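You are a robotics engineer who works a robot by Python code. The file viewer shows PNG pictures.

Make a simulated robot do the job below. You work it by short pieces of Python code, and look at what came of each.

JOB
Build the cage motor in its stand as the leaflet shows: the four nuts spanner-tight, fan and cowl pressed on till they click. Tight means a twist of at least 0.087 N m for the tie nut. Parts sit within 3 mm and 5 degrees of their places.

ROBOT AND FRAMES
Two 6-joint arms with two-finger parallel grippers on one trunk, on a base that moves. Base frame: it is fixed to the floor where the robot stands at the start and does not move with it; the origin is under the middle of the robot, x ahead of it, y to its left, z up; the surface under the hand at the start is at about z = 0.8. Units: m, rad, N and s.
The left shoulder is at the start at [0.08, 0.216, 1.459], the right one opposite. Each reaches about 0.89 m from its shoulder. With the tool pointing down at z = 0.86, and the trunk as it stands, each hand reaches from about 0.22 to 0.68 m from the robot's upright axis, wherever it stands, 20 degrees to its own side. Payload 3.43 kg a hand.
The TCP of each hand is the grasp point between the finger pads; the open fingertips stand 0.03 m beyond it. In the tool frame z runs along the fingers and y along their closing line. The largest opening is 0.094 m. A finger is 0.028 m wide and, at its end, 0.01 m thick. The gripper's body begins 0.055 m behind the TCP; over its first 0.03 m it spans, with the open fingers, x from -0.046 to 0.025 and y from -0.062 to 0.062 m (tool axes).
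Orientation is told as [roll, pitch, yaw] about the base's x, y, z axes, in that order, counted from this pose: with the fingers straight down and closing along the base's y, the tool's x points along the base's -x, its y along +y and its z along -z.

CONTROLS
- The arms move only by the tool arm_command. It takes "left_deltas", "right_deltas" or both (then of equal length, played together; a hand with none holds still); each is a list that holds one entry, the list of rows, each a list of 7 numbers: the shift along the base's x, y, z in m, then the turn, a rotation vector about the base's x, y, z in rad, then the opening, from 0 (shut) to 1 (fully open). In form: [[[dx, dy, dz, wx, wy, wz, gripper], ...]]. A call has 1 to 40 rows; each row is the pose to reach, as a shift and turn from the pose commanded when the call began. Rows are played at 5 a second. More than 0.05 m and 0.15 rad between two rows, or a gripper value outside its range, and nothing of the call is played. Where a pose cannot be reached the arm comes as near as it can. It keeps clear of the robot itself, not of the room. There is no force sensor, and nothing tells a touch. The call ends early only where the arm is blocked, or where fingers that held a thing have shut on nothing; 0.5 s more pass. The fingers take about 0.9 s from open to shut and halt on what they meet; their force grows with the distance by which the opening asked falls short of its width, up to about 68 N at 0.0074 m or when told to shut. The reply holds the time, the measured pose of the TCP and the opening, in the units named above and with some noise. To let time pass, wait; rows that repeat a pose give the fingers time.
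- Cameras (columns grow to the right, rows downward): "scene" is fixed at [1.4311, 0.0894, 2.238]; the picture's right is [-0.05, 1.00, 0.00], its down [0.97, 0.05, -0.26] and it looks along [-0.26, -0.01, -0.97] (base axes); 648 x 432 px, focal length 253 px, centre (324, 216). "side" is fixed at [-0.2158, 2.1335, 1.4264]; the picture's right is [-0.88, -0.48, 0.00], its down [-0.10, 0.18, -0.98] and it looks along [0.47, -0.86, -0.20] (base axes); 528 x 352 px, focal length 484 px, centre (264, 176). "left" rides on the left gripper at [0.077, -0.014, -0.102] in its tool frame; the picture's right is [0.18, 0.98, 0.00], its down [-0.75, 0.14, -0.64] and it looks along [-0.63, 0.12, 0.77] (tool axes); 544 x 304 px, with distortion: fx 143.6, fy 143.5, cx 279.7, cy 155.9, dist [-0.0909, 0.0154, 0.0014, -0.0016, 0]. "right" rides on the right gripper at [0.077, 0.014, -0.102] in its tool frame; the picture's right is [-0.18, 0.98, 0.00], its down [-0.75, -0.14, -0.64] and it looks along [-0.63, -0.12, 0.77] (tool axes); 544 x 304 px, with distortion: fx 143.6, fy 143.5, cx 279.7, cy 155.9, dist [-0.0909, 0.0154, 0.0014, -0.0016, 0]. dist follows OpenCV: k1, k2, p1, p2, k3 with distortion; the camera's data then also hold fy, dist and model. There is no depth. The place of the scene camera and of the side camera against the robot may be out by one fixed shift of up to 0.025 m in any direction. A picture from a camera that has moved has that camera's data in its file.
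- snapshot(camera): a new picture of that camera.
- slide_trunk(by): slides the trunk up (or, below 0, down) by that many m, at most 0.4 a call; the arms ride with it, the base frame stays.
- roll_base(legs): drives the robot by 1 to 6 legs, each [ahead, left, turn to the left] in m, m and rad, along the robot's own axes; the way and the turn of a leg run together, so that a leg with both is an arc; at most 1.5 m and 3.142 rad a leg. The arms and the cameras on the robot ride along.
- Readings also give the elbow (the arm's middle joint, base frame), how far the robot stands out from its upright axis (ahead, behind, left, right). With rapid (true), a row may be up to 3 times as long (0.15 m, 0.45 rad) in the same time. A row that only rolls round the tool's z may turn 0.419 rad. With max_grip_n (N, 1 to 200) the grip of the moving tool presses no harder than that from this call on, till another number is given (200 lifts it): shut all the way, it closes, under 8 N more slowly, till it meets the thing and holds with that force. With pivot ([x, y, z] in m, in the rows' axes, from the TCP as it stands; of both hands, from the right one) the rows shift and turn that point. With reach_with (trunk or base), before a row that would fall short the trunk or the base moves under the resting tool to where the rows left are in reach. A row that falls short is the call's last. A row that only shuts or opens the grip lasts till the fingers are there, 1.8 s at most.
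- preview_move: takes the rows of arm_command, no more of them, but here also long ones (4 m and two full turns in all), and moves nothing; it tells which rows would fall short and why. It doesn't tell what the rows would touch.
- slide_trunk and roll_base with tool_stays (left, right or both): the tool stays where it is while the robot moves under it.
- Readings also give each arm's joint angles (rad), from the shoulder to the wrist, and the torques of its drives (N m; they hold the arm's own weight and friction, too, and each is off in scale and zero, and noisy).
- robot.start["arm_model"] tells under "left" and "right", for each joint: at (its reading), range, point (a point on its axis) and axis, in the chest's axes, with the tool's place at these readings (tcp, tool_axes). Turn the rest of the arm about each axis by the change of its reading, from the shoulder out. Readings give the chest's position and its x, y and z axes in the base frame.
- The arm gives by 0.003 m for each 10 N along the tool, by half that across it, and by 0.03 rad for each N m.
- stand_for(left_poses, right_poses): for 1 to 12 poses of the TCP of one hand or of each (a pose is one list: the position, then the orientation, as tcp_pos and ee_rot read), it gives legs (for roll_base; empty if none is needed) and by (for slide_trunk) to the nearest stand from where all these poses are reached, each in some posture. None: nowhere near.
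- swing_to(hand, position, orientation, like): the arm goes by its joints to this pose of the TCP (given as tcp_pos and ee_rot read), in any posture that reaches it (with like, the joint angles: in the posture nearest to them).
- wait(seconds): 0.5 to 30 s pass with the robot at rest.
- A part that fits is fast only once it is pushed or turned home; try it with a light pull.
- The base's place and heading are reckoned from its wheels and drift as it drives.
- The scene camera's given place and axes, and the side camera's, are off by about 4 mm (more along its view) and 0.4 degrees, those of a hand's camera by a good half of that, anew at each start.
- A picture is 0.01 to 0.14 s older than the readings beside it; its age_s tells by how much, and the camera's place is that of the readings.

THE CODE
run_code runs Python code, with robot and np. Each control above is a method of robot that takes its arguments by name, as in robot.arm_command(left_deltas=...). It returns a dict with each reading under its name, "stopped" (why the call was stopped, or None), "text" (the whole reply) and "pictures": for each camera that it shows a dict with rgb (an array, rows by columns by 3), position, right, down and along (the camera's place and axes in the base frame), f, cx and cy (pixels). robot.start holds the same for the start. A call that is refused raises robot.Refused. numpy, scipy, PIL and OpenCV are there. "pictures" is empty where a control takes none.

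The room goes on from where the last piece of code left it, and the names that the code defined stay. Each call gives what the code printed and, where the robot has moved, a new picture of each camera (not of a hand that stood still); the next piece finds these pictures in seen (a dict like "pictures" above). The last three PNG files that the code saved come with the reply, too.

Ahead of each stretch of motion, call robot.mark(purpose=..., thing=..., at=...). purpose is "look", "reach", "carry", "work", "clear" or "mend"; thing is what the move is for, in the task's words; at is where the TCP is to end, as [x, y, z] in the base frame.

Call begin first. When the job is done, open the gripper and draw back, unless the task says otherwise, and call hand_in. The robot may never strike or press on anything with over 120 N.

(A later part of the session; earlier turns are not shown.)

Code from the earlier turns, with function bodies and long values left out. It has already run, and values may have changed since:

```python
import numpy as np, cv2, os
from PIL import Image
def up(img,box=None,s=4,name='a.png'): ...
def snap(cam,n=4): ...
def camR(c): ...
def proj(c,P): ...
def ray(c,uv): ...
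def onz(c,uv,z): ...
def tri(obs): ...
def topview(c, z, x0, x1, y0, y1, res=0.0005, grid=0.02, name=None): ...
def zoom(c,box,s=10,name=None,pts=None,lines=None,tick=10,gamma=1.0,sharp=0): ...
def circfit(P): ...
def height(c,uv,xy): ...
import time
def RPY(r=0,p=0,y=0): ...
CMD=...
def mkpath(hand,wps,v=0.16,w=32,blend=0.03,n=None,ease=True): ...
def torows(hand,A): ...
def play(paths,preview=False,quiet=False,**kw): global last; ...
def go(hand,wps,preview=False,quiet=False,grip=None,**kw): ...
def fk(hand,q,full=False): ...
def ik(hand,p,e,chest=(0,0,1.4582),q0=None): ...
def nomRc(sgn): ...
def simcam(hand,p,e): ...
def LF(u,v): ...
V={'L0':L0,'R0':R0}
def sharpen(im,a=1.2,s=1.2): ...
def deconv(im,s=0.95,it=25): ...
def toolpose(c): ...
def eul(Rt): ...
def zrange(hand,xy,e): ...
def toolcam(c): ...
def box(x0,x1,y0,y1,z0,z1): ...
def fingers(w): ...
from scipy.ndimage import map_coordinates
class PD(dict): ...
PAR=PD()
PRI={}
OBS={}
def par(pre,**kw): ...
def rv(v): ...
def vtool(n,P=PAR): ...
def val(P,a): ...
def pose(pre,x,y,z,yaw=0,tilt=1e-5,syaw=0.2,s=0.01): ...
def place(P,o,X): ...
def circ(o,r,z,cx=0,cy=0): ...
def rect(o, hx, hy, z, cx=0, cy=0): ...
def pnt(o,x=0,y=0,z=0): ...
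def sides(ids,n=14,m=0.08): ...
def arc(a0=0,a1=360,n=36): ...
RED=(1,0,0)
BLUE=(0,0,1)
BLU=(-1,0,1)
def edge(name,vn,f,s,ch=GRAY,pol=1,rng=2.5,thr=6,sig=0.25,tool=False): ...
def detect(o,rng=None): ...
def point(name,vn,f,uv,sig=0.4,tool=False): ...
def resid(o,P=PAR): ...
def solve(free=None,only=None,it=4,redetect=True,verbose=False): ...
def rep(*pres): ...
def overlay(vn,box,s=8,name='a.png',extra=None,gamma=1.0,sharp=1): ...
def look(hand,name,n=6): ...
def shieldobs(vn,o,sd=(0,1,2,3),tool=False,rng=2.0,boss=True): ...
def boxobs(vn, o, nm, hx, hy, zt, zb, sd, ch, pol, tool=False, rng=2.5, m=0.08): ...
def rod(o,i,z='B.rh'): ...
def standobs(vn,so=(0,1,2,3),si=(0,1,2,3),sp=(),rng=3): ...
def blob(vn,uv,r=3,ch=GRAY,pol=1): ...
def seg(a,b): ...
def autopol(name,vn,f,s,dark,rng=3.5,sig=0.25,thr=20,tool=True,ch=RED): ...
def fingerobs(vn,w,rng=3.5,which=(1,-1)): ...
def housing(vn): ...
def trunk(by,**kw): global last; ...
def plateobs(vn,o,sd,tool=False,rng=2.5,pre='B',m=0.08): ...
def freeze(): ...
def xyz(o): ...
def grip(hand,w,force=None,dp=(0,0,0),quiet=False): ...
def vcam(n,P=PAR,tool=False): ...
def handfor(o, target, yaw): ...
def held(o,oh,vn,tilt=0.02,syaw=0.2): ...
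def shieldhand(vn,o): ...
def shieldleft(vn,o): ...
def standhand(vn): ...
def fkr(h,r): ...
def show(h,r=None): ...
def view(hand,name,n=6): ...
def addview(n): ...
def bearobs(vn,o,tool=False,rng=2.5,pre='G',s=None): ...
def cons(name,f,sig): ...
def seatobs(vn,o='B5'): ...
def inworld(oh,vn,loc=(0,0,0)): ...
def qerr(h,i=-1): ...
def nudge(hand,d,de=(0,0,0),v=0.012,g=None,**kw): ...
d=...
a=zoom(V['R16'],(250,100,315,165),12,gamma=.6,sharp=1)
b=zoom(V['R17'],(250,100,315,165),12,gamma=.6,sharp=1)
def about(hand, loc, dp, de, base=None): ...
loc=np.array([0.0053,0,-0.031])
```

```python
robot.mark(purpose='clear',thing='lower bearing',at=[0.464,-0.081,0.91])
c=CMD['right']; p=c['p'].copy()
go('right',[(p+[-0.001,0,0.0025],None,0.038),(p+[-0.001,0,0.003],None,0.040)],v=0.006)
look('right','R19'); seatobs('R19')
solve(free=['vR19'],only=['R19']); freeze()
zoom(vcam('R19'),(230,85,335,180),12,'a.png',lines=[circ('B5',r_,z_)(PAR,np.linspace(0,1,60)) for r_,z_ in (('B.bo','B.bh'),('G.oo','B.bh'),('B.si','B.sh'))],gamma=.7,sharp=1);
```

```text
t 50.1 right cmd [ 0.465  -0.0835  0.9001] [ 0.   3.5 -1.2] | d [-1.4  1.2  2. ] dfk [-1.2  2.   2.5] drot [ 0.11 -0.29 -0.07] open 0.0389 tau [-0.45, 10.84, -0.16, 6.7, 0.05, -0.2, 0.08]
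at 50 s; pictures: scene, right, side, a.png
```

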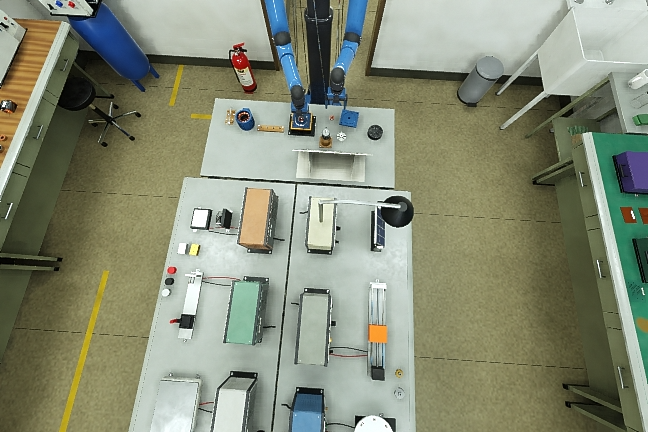

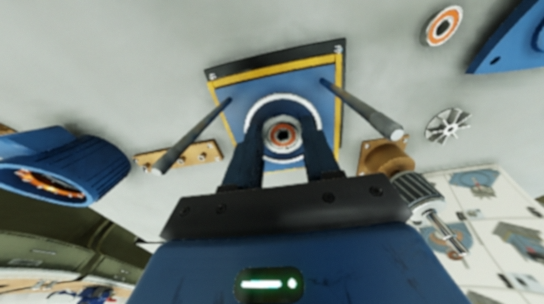

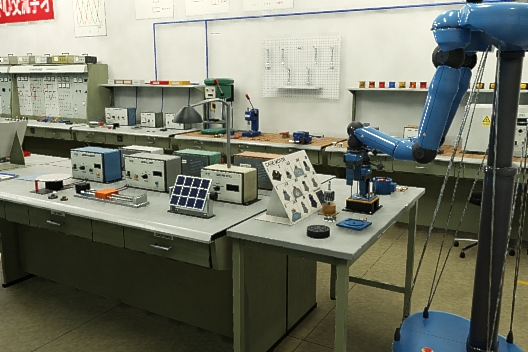

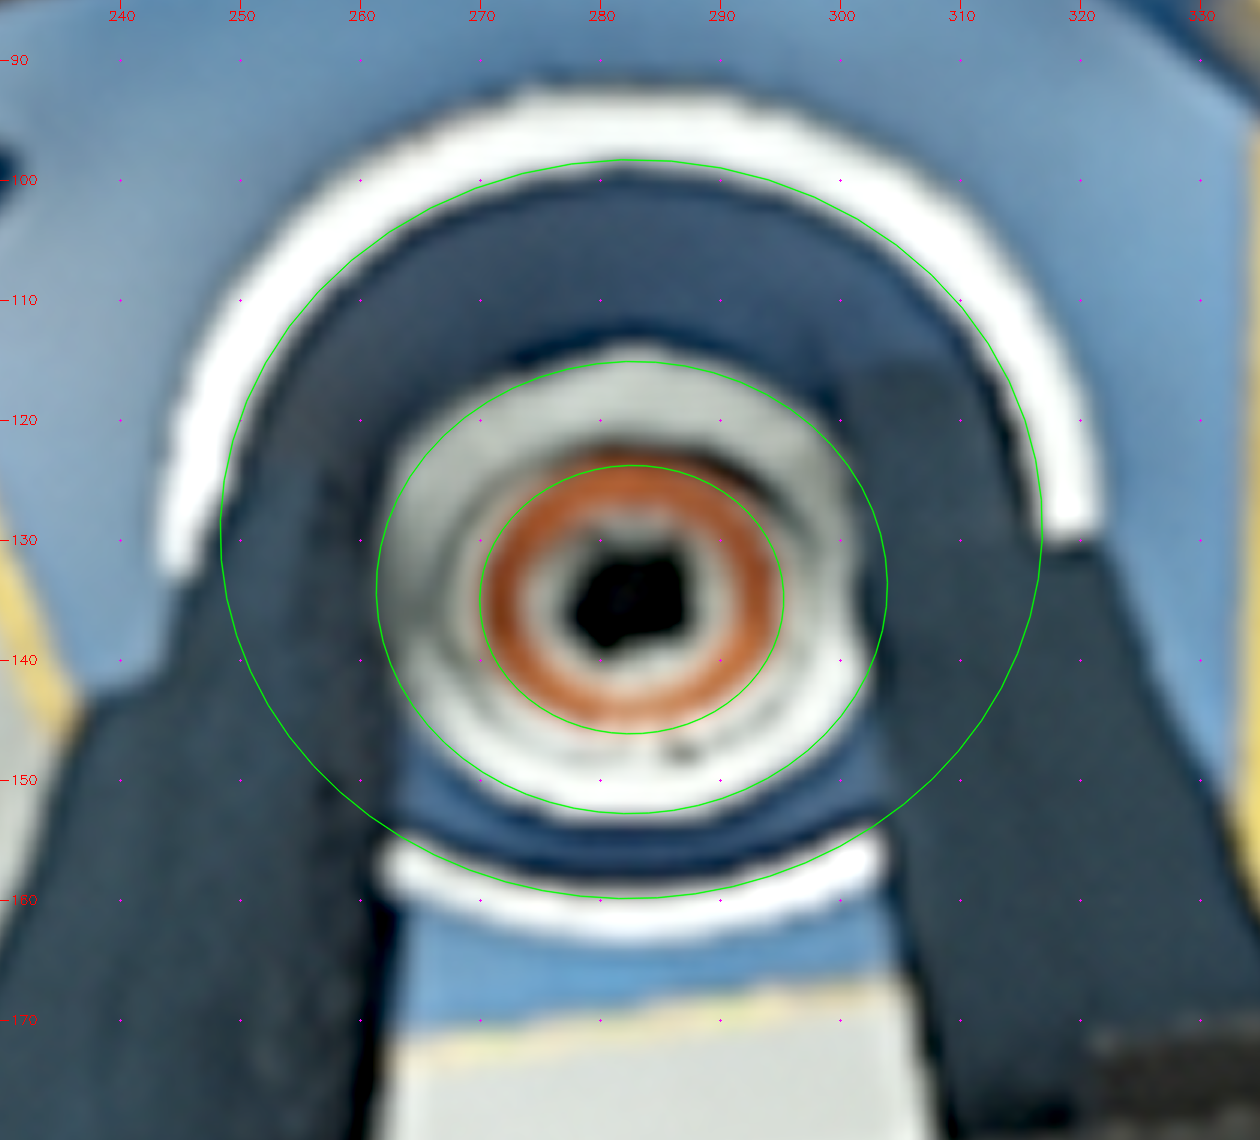

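```python
par('T',ro=0.050,ri=0.042,h=0.078,bw=0.022,bx=0.072,bz=-0.02)
pose('T0',0.472,-0.441,0.877,0)
edge('T0ro','R0',circ('T0','T.ro',0),np.r_[arc(50,215,24)],(0,1,0),1,3); edge('T0ro2','R0',circ('T0','T.ro',0),np.r_[arc(235,335,16),arc(10,35,5)],BLU,1,3)
edge('T0ri','R0',circ('T0','T.ri',0),arc(20,330,36),BLUE,-1,3)
c=vcam('R14')
def cyl(o,r,z0,z1): return [circ(o,r,z)(PAR,np.linspace(0,1,80)) for z in (z0,z1)]
PRI['T0.z']=(0.877,0.001)
solve(free=['T'],only=['T0'],verbose=True); rep('T','T0')
zoom(c,(0,100,150,210),11,'a.png',lines=cyl('T0','T.ro',0,-0.078)+cyl('T0','T.ri',0,0),gamma=.7,sharp=1)
overlay('R0',(180,55,280,155),12,'b.png',extra=cyl('T0','T.ro',-0.078,-0.078)+cyl('T0',0.025,-0.018,-0.060),gamma=0.6);
```

```text
R0:T0ro n18 0.38; R0:T0ro2 n17 0.25; R0:T0ri n33 0.19
T ro=49.49(0.25) ri=42.11(0.23) h=78.00(0.00) bw=22.00(0.00) bx=72.00(0.00) bz=-20.00(0.00)
T0 x=473.64(0.43) y=-439.99(0.50) z=877.00(1.00) c=0.03(11.46)
at 50 s; pictures: a.png, b.png
```

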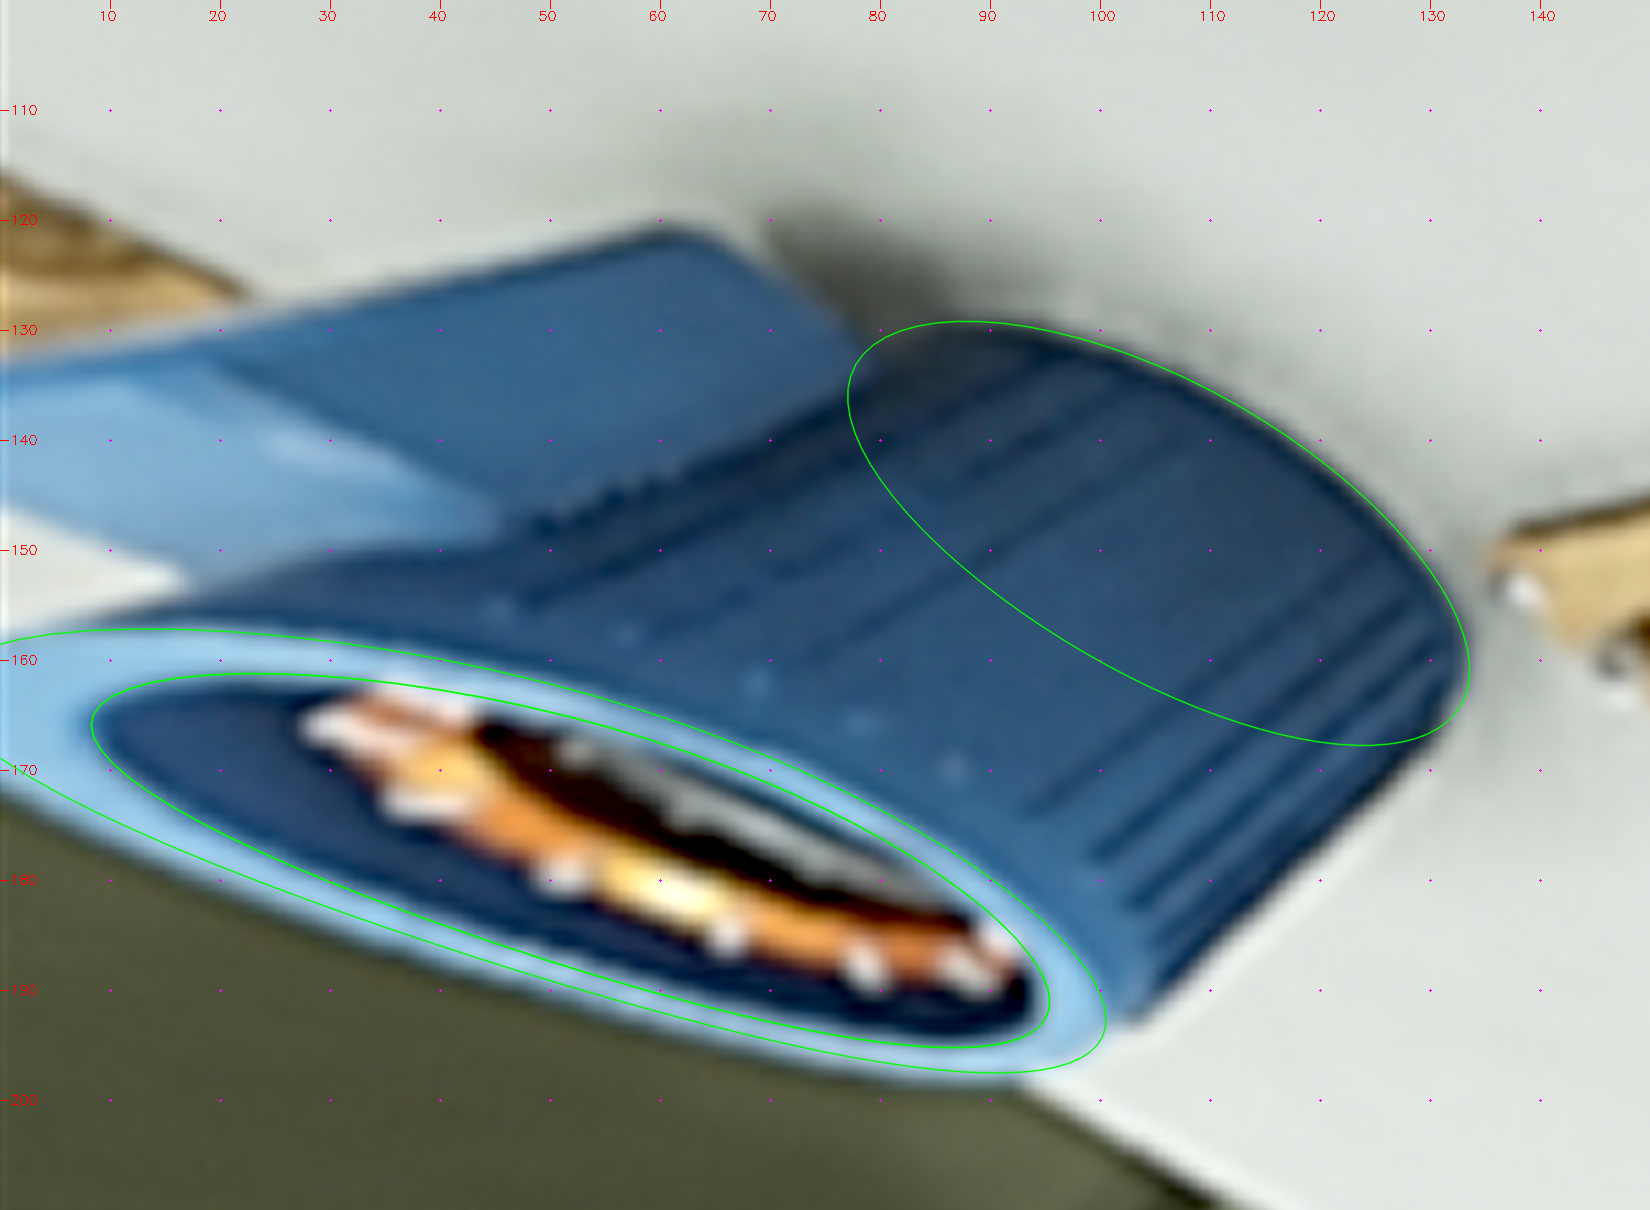

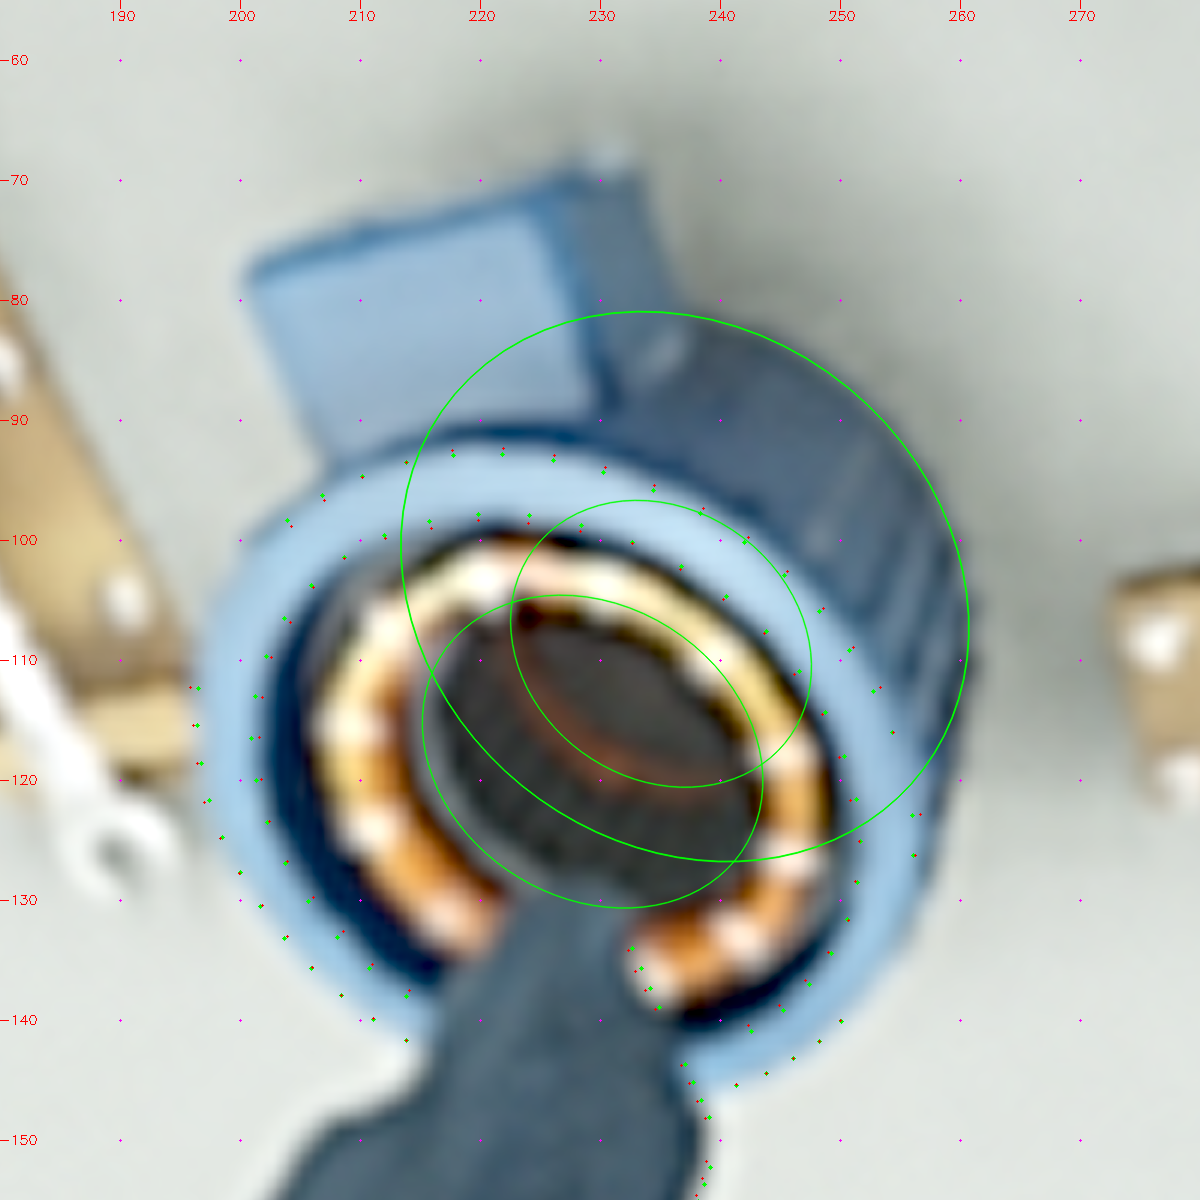

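```python
freeze(); t0=xyz('T0')
robot.mark(purpose='reach',thing='stator',at=[t0[0],t0[1]-0.035,0.853])
go('right',[((0.466,-0.084,0.94),(0,1,-1)),((0.467,-0.16,0.985),(0,0,0)),((0.471,-0.38,0.975),None,0.044),((t0[0]+0.001,t0[1]-0.036,0.955),),((t0[0]+0.001,t0[1]-0.036,0.93),)],v=0.18)
look('right','R20'); look('left','L14')
zoom(vcam('R20'),(130,20,400,190),6,'a.png',lines=cyl('T0','T.ro',0,0)+cyl('T0','T.ri',0,0)+cyl('T0',0.024,-0.019,-0.059),gamma=.7,sharp=1)
zoom(V['L14'],(60,20,230,160),9,'b.png',sharp=1);
```

```text
t 53.8 right cmd [ 0.4746 -0.476   0.93  ] [0. 0. 0.] | d [-0.9  2.6  1.7] dfk [-1.1  3.5  2. ] drot [-0.08 -0.11  0.  ] open 0.0448 tau [-0.36, 13.05, -0.22, 6.83, -0.02, -0.11, 0.07]
at 54 s; pictures: scene, right, side, a.png, b.png
```

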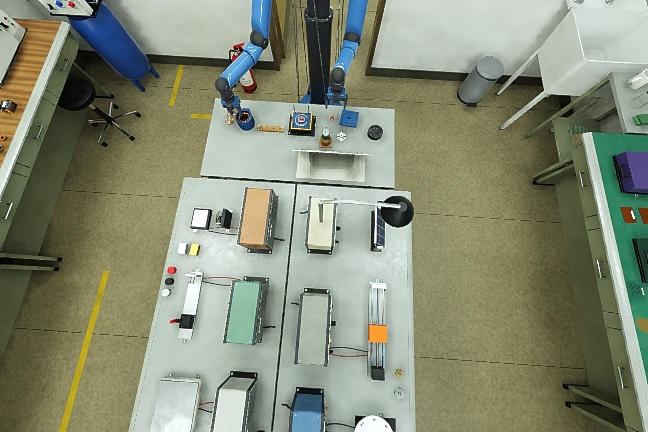

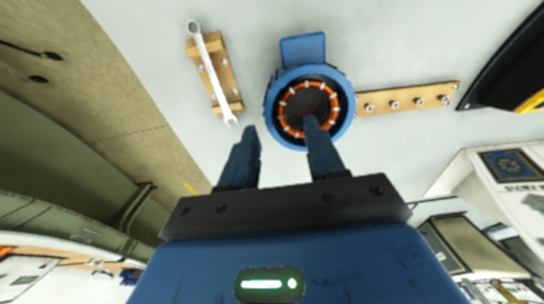

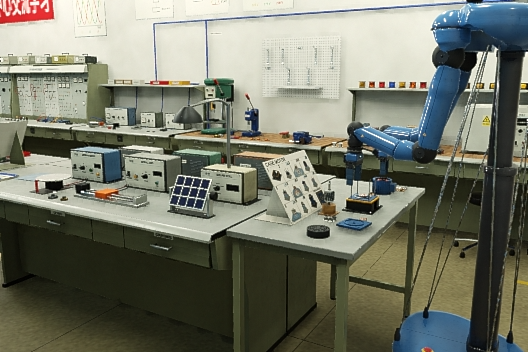

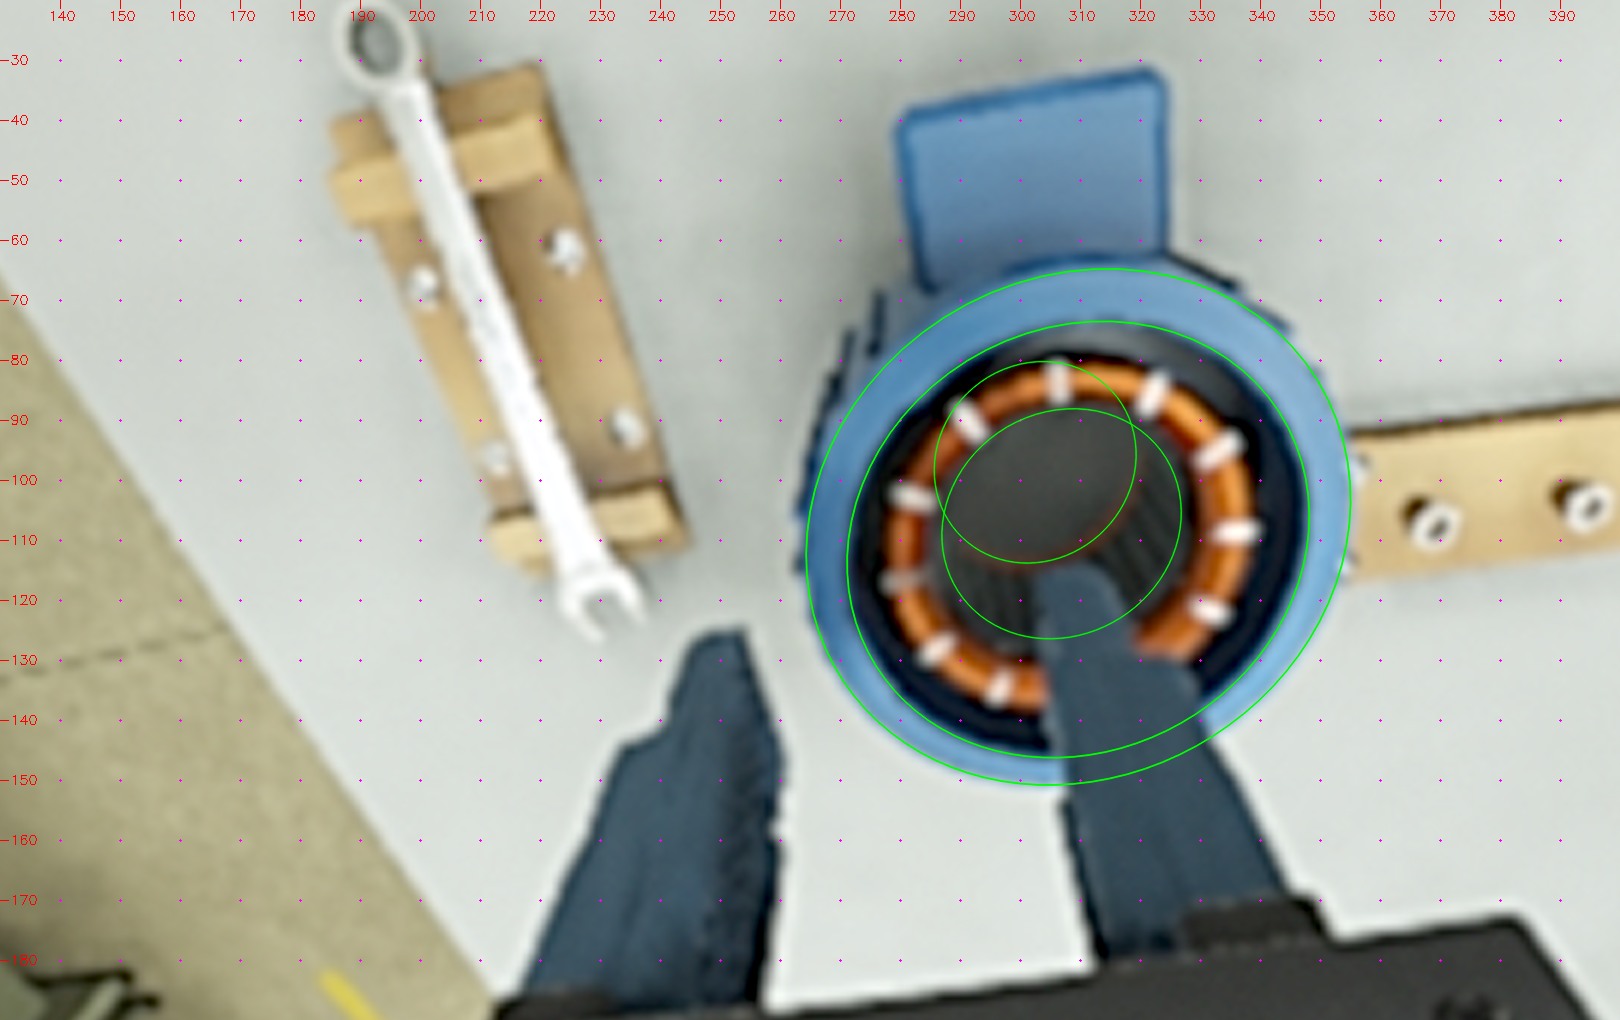

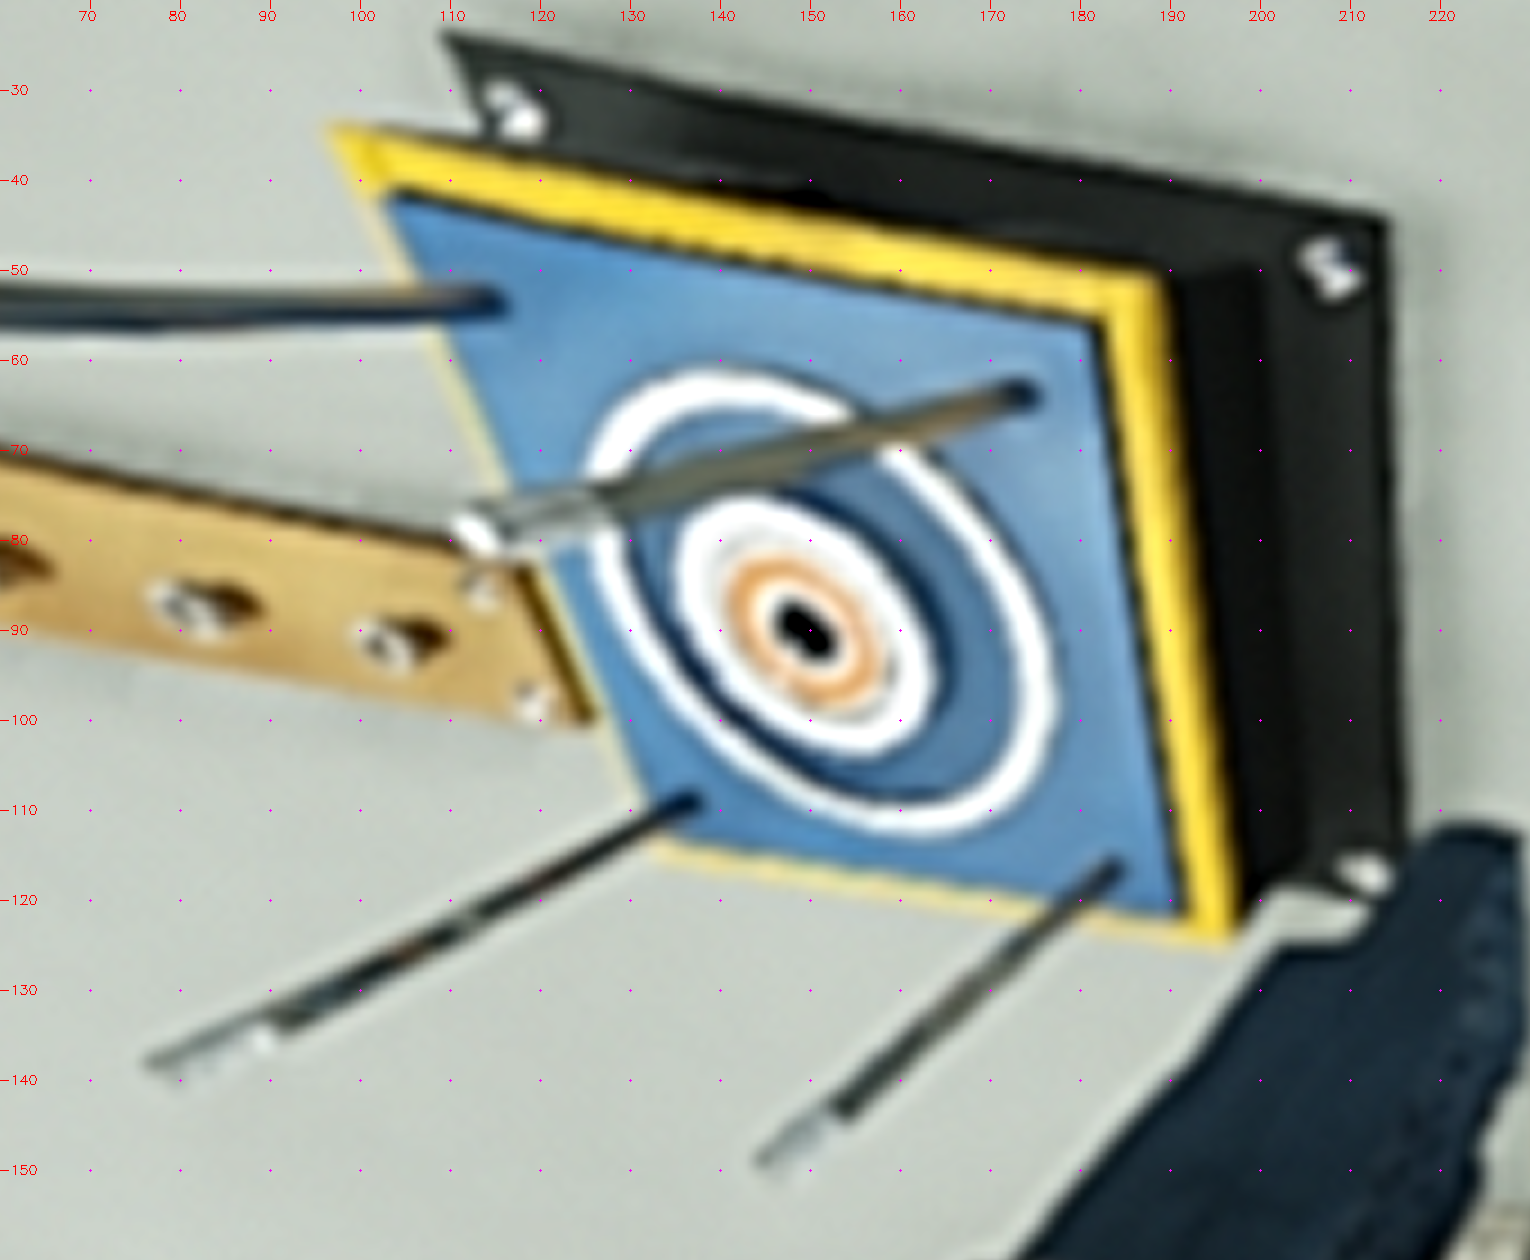

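```python
import copy
from scipy.ndimage import spline_filter
GAM=2.2
def detect(o,rng=None):
    c=vcam(o['v'],tool=o['tool']); s=o['s0']; rng=rng or o['rng']
    u=proj(c,o['f'](PAR,s)); t=proj(c,o['f'](PAR,s+1e-5))-u; t/=np.linalg.norm(t,axis=1,keepdims=True)+1e-15
    nn=np.stack([t[:,1],-t[:,0]],1)
    im=(255*(c['rgb']/255.)**GAM)@np.array(o['ch']); im=spline_filter(im,3,mode='nearest'); d=np.arange(-rng-.5,rng+.5001,0.1)
    q=u[:,None]+nn[:,None]*d[None,:,None]
    pr=sum(map_coordinates(im,[q[...,1]+k*t[:,1:2],q[...,0]+k*t[:,0:1]],order=3,mode='nearest',prefilter=False) for k in (-.7,0,.7))/3
    g=(pr[:,10:]-pr[:,:-10])*o['pol']; dd=d[5:-5]; k=g.argmax(1); ii=np.arange(len(k))
    ok=(k>0)&(k<len(dd)-1)&(g.max(1)>o['thr']*0.5)&(u[:,0]>2)&(u[:,0]<541)&(u[:,1]>2)&(u[:,1]<301)
    if ok.sum(): ok&=g.max(1)>0.35*np.median(g.max(1)[ok])
    k=np.clip(k,1,len(dd)-2); off=dd[k]+0.05*(g[ii,k-1]-g[ii,k+1])/(g[ii,k-1]-2*g[ii,k]+g[ii,k+1]-1e-9)
    o.update(s=s[ok],uv=(u+nn*off[:,None])[ok],n=nn[ok])
def csil(o,r,zt,zb,vn,tool=False,cx=0,cy=0):
    cp=rv([0,0,-PAR[o+'.c']])@(vcam(vn,tool=tool)['position']-xyz(o))-[val(PAR,cx),val(PAR,cy),0]; r0=val(PAR,r); ft,fb=circ(o,r,zt,cx,cy),circ(o,r,zb,cx,cy)
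    return lambda P,s:np.where((cp[0]*np.cos(2*np.pi*s)+cp[1]*np.sin(2*np.pi*s)>r0)[:,None],fb(P,s),ft(P,s))
def rms(): 
    r=np.concatenate([resid(o) for o in OBS.values() if o['kind']=='e']); return len(r),np.median(np.abs(r))*1.48
print(rms()); t_=time.time()
par('cam',bias=(0.1,0.3))
for k,o in OBS.items():
    if o['kind']=='e':
        detect(o,1.5)
        if k.endswith('so') and ':B' in k:
            ob=k.split(':')[1][:2]; cp=rv([0,0,-PAR[ob+'.c']])@(vcam(o['v'],tool=o['tool'])['position']-xyz(ob)); s=o['s0']
            o['s0']=s[cp[0]*np.cos(2*np.pi*s)+cp[1]*np.sin(2*np.pi*s)<0.04]
            if len(o['s0']): detect(o,1.5)
            else: o['s']=o['s0']
for k in [k for k,o in OBS.items() if o['kind']=='e' and (len(o['s'])==0 or 'B5bo' in k)]: OBS.pop(k)
solve(it=3); print(rms(),time.time()-t_); rep('cam','mright','mleft','armL','F','B','S','S0','B0','B3','B4','B5','BH','G','G1','G2','GH','GH3')
```

```text
(5336, np.float64(0.2240591192983807))
(4971, np.float64(0.21944942071718343)) 3.0859949588775635
cam du=-0.60(0.07) dv=-0.47(0.08) bias=0.17(0.02)
mright x=-5.78(0.20) y=-2.05(0.11) z=8.76(0.40) a=-0.06(0.04) b=0.28(0.05) c=0.30(0.04)
mleft x=-2.40(0.19) y=2.41(0.13) z=4.34(0.39) a=0.03(0.04) b=0.16(0.05) c=-0.29(0.04)
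armL x=0.72(0.28) y=-0.13(0.32) z=0.42(0.29)
F e=-0.12(0.09) hx=13.83(0.06) z=29.69(0.35) hz=-54.47(0.48) hxx=22.91(0.39) s1=21.71(0.19) s2=39.48(0.31) sz=-63.03(0.44)
B hs=55.82(0.07) rs=43.94(0.10) rh=101.57(0.19) so=40.53(0.06) si=36.77(0.06) sh=3.78(0.06) bo=21.47(0.05) bi=16.79(0.04) bh=8.98(0.06) th=12.26(0.17)
S ho=62.40(0.07) hi=57.40(0.07) rt=4.65(0.12) px=75.68(0.10) py=85.98(0.21) pz=-50.72(0.43) pt=3.45(0.88)
S0 x=468.51(0.23) y=-80.93(0.15) z=855.05(0.44) c=-1.23(0.04)
B0 x=680.52(0.28) y=-215.90(0.19) z=809.74(0.45) c=10.62(0.08)
B3 x=469.14(0.23) y=-81.42(0.16) z=858.75(0.46) c=-1.23(0.10) a=0.49(0.15) b=0.85(0.10)
B4 x=469.19(0.25) y=-81.90(0.22) z=858.70(0.46) c=-1.28(0.14)
B5 x=469.12(0.23) y=-81.03(0.14) z=859.23(0.45) c=-1.20(0.05)
BH x=6.47(0.20) y=-0.14(0.06) z=-31.17(0.42) c=-0.01(0.10) a=-0.11(0.11) b=0.11(0.09)
G ro=16.00(0.00) ri=6.65(0.06) h=10.00(0.00) oo=13.52(0.04) oi=7.89(0.03)
G1 x=640.98(0.28) y=-329.35(0.27) z=809.52(0.48)
G2 x=404.10(0.28) y=109.32(0.30) z=808.63(0.49)
GH x=6.06(0.31) y=0.06(0.08) z=-26.50(0.41) a=-0.61(0.49) b=0.13(0.46)
GH3 x=6.08(0.33) y=0.06(0.10) z=-26.52(0.38) a=-0.08(0.28) b=-9.19(1.62)
at 54 s; pictures: none, as the robot has not moved
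```

```python
par('T',wr=0.0315,wz=-0.008,wa=(0,0.02)); PRI['T0.z']=(0.878,0.01)
def tie(o,k): return pnt(o,lambda P:P['T.wr']*np.cos(k*np.pi/6+P['T.wa']),lambda P:P['T.wr']*np.sin(k*np.pi/6+P['T.wa']),'T.wz')
def tieobs(vn,o,tool=False,skip=(),r=3):
    c=vcam(vn,tool=tool)
    for k in range(12):
        if k in skip: continue
        u=proj(c,tie(o,k)(PAR,None))[0]; b=blob(vn,u,r,BLUE)
        if np.linalg.norm(b-u)<3 and map_coordinates(c['rgb'][...,0].astype(float),[[b[1]],[b[0]]],order=1)[0]>110: point(o+'tie%d'%k,vn,tie(o,k),b,0.4,tool)
uv=np.array([(306.3,83.5),(322.3,85.5),(333,94.8),(336,108.5),(332,121.6),(296.5,135),(286,128),(280,117),(282,102.7),(291.5,90.3)])
Q=onz(vcam('R20'),uv,0.870); cc=circfit(Q); print(cc,np.degrees(np.arctan2(Q[:,1]-cc[0][1],Q[:,0]-cc[0][0])))
edge('T0ro','R20',circ('T0','T.ro',0),np.r_[arc(-80,5,14),arc(40,75,7)],RED,-1,3); edge('T0ri','R20',circ('T0','T.ri',0),arc(45,360,36),BLUE,-1,3)
edge('T0ro','R14',circ('T0','T.ro',0),arc(-95,-20,14),BLUE,1,3); edge('T0ri','R14',circ('T0','T.ri',0),arc(-170,60,30),BLUE,-1,3)
edge('T0bot','R14',circ('T0','T.ro',lambda P:-P['T.h']),arc(50,140,14),RED,-1,3,sig=0.5)
def tbox(o): return rect(o,lambda P:P['T.bx'],'T.bw','T.bz')
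edge('T0b2','R20',tbox('T0'),sides([2],m=.12),RED,-1,4); edge('T0b3','R20',tbox('T0'),(3+np.linspace(.025,.16,10))/4,RED,-1,4); edge('T0b1','R20',tbox('T0'),(1+np.linspace(.85,.975,10))/4,RED,-1,4)
edge('T0b2','R0',tbox('T0'),sides([2],m=.12),RED,-1,3); edge('T0b3','R0',tbox('T0'),(3+np.linspace(.025,.16,10))/4,RED,-1,3)
solve(verbose=['T0']); tieobs('R20','T0'); solve(verbose=['T0']); rep('T','T0','vR20'); freeze(); print(vtool('R20')[0])
overlay('R20',(240,20,380,160),9,'a.png',gamma=.8);
```

```text
(array([ 0.4737, -0.4404]), np.float64(0.06400498989854198), np.float64(0.00021210940921059543)) [ 178.8823  148.4358  119.4361   89.3195   59.5746  -31.1787  -61.8536  -91.0613 -121.6482 -151.5255]
R0:T0ro n22 0.52; R0:T0ro2 n17 0.22; R0:T0ri n33 0.21; R20:T0ro n19 0.21; R20:T0ri n35 0.37; R14:T0ro n14 0.19; R14:T0ri n30 0.35; R14:T0bot n14 0.12; R20:T0b2 n14 0.19; R20:T0b3 n10 0.14; R20:T0b1 n10 0.11; R0:T0b2 n14 0.48; R0:T0b3 n10 0.13
R0:T0ro n22 0.53; R0:T0ro2 n17 0.22; R0:T0ri n33 0.21; R20:T0ro n19 0.21; R20:T0ri n35 0.39; R14:T0ro n14 0.18; R14:T0ri n30 0.35; R14:T0bot n14 0.12; R20:T0b2 n14 0.18; R20:T0b3 n10 0.14; R20:T0b1 n10 0.09; R0:T0b2 n14 0.47; R0:T0b3 n10 0.14; R20:T0tie2 n2 0.03; R20:T0tie3 n2 0.08; R20:T0tie4 n2 0.21; R20:T0tie5 n2 0.11; R20:T0tie6 n2 0.06; R20:T0tie7 n2 0.09; R20:T0tie8 n2 0.12; R20:T0tie9 n2 0.32; R20:T0tie10 n2 0.07; R20:T0tie11 n2 0.12
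T ro=49.72(0.12) ri=42.61(0.10) h=80.50(0.33) bw=22.44(0.10) bx=74.87(0.18) bz=-20.00(0.40) wr=31.88(0.16) wz=-8.44(0.40) wa=-1.03(4.60)
T0 x=473.48(0.32) y=-440.44(0.34) z=878.75(0.53) c=-1.16(0.10)
vR20 x=-0.09(0.26) y=-0.05(0.36) z=0.30(0.30) a=-0.00(0.07) b=0.05(0.07) c=0.02(0.07)
[ 0.4739 -0.4728  0.9323]
at 54 s; pictures: a.png
```

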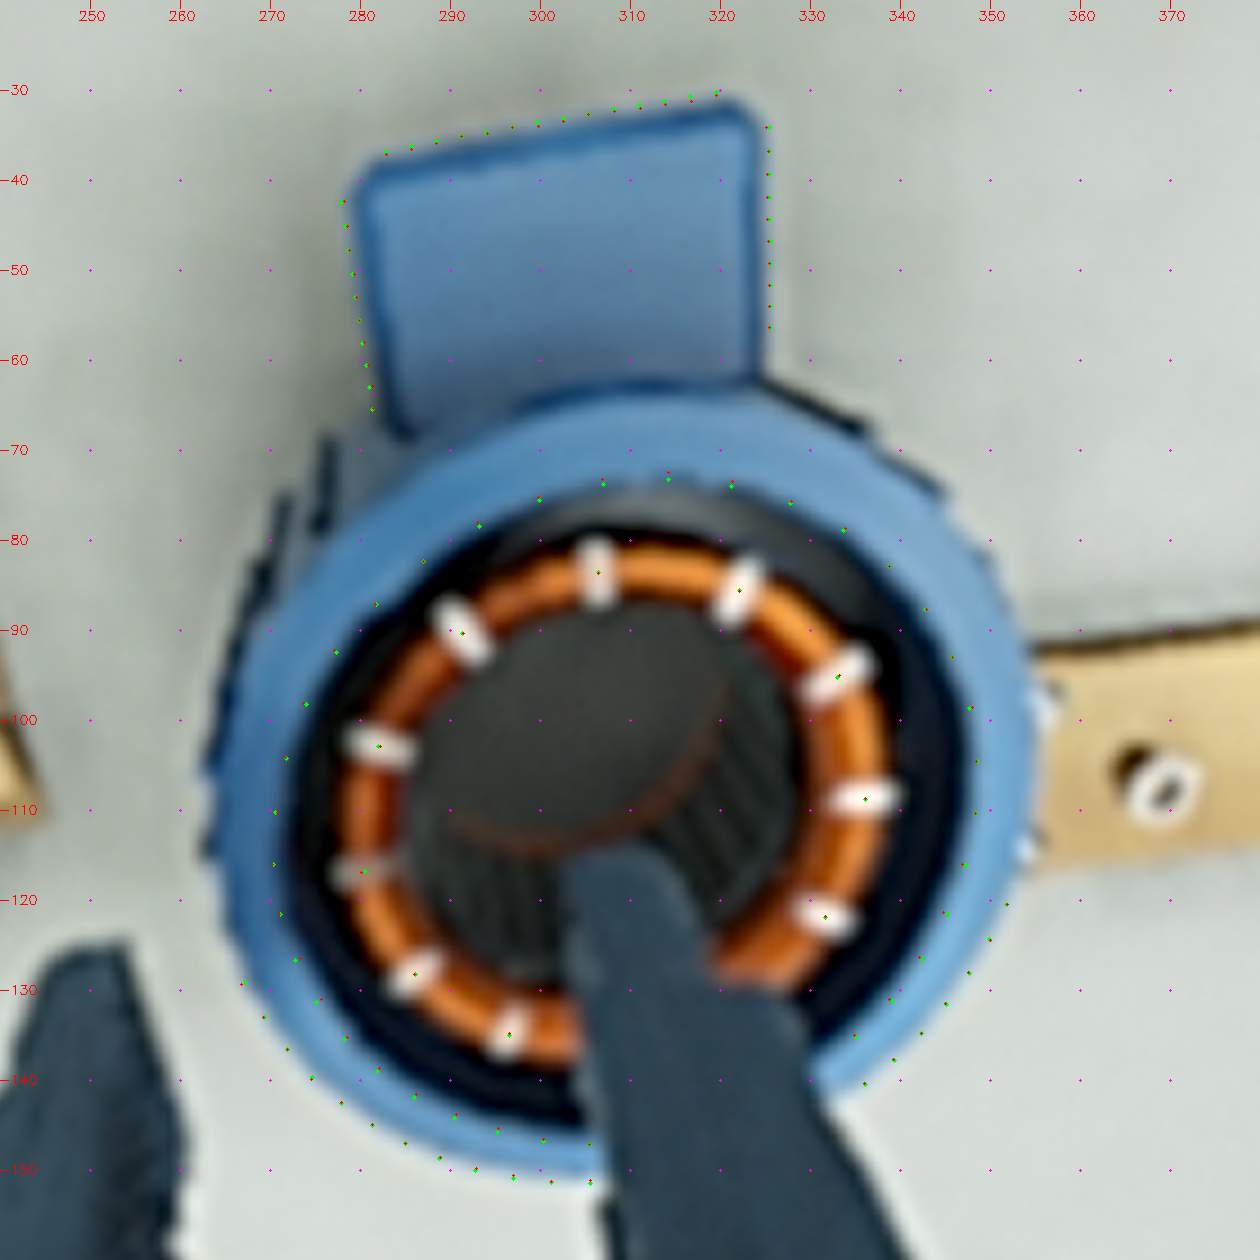

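```python
CMD['right']['p']=CMD['right']['p']+[-0.001,0.0026,0.0018]
t0=xyz('T0'); p=t0+RPY(0,0,-1.2).apply([0,-0.0365,-0.0265])
go('right',[((p[0],p[1],0.905),(0,0,-1.2),0.046),(p,)],v=0.07,blend=0.01)
look('right','R21',3)
r=grip('right',0,200)
assert 0.022<r['right_opening']<0.040
robot.mark(purpose='carry',thing='stator',at=[0.468,-0.117,0.913])
go('right',[(p+[0,0,0.045],)],v=0.06)
look('right','R22')
a=zoom(V['R21'],(220,60,440,200),6,gamma=.8,sharp=1); b=zoom(V['R22'],(220,60,440,200),6,gamma=.8,sharp=1); Image.fromarray(np.vstack([a,b])).save('a.png')
```

```text
t 56.2 right cmd [ 0.4727 -0.4769  0.8522] [ 0.   0.  -1.2] | d [-1.2 -0.7  1.4] dfk [-1.7 -0.8  0.9] drot [-0.   -0.01 -0.  ] open 0.0448 tau [-0.16, 14.5, -0.24, 6.13, 0.03, -0.12, 0.08]
t 57.1 right cmd [ 0.4727 -0.4769  0.8522] [ 0.   0.  -1.2] | d [-0.7 -0.4  0.1] dfk [0.1 0.4 1.9] drot [ 0.09 -0.03  0.26] open 0.0296 tau [1.17, 15.17, -0.15, 6.91, -0.32, 0.38, 0.07]
t 60.0 right cmd [ 0.4727 -0.4769  0.8972] [ 0.   0.  -1.2] | d [ 0.1 -0.8  0.4] dfk [-0.  -1.8  1.5] drot [-0.09  0.14  0.13] open 0.0296 tau [-0.12, 22.33, -0.21, 12.87, 0.5, -0.72, 0.01]
at 60 s; pictures: scene, right, side, a.png
```

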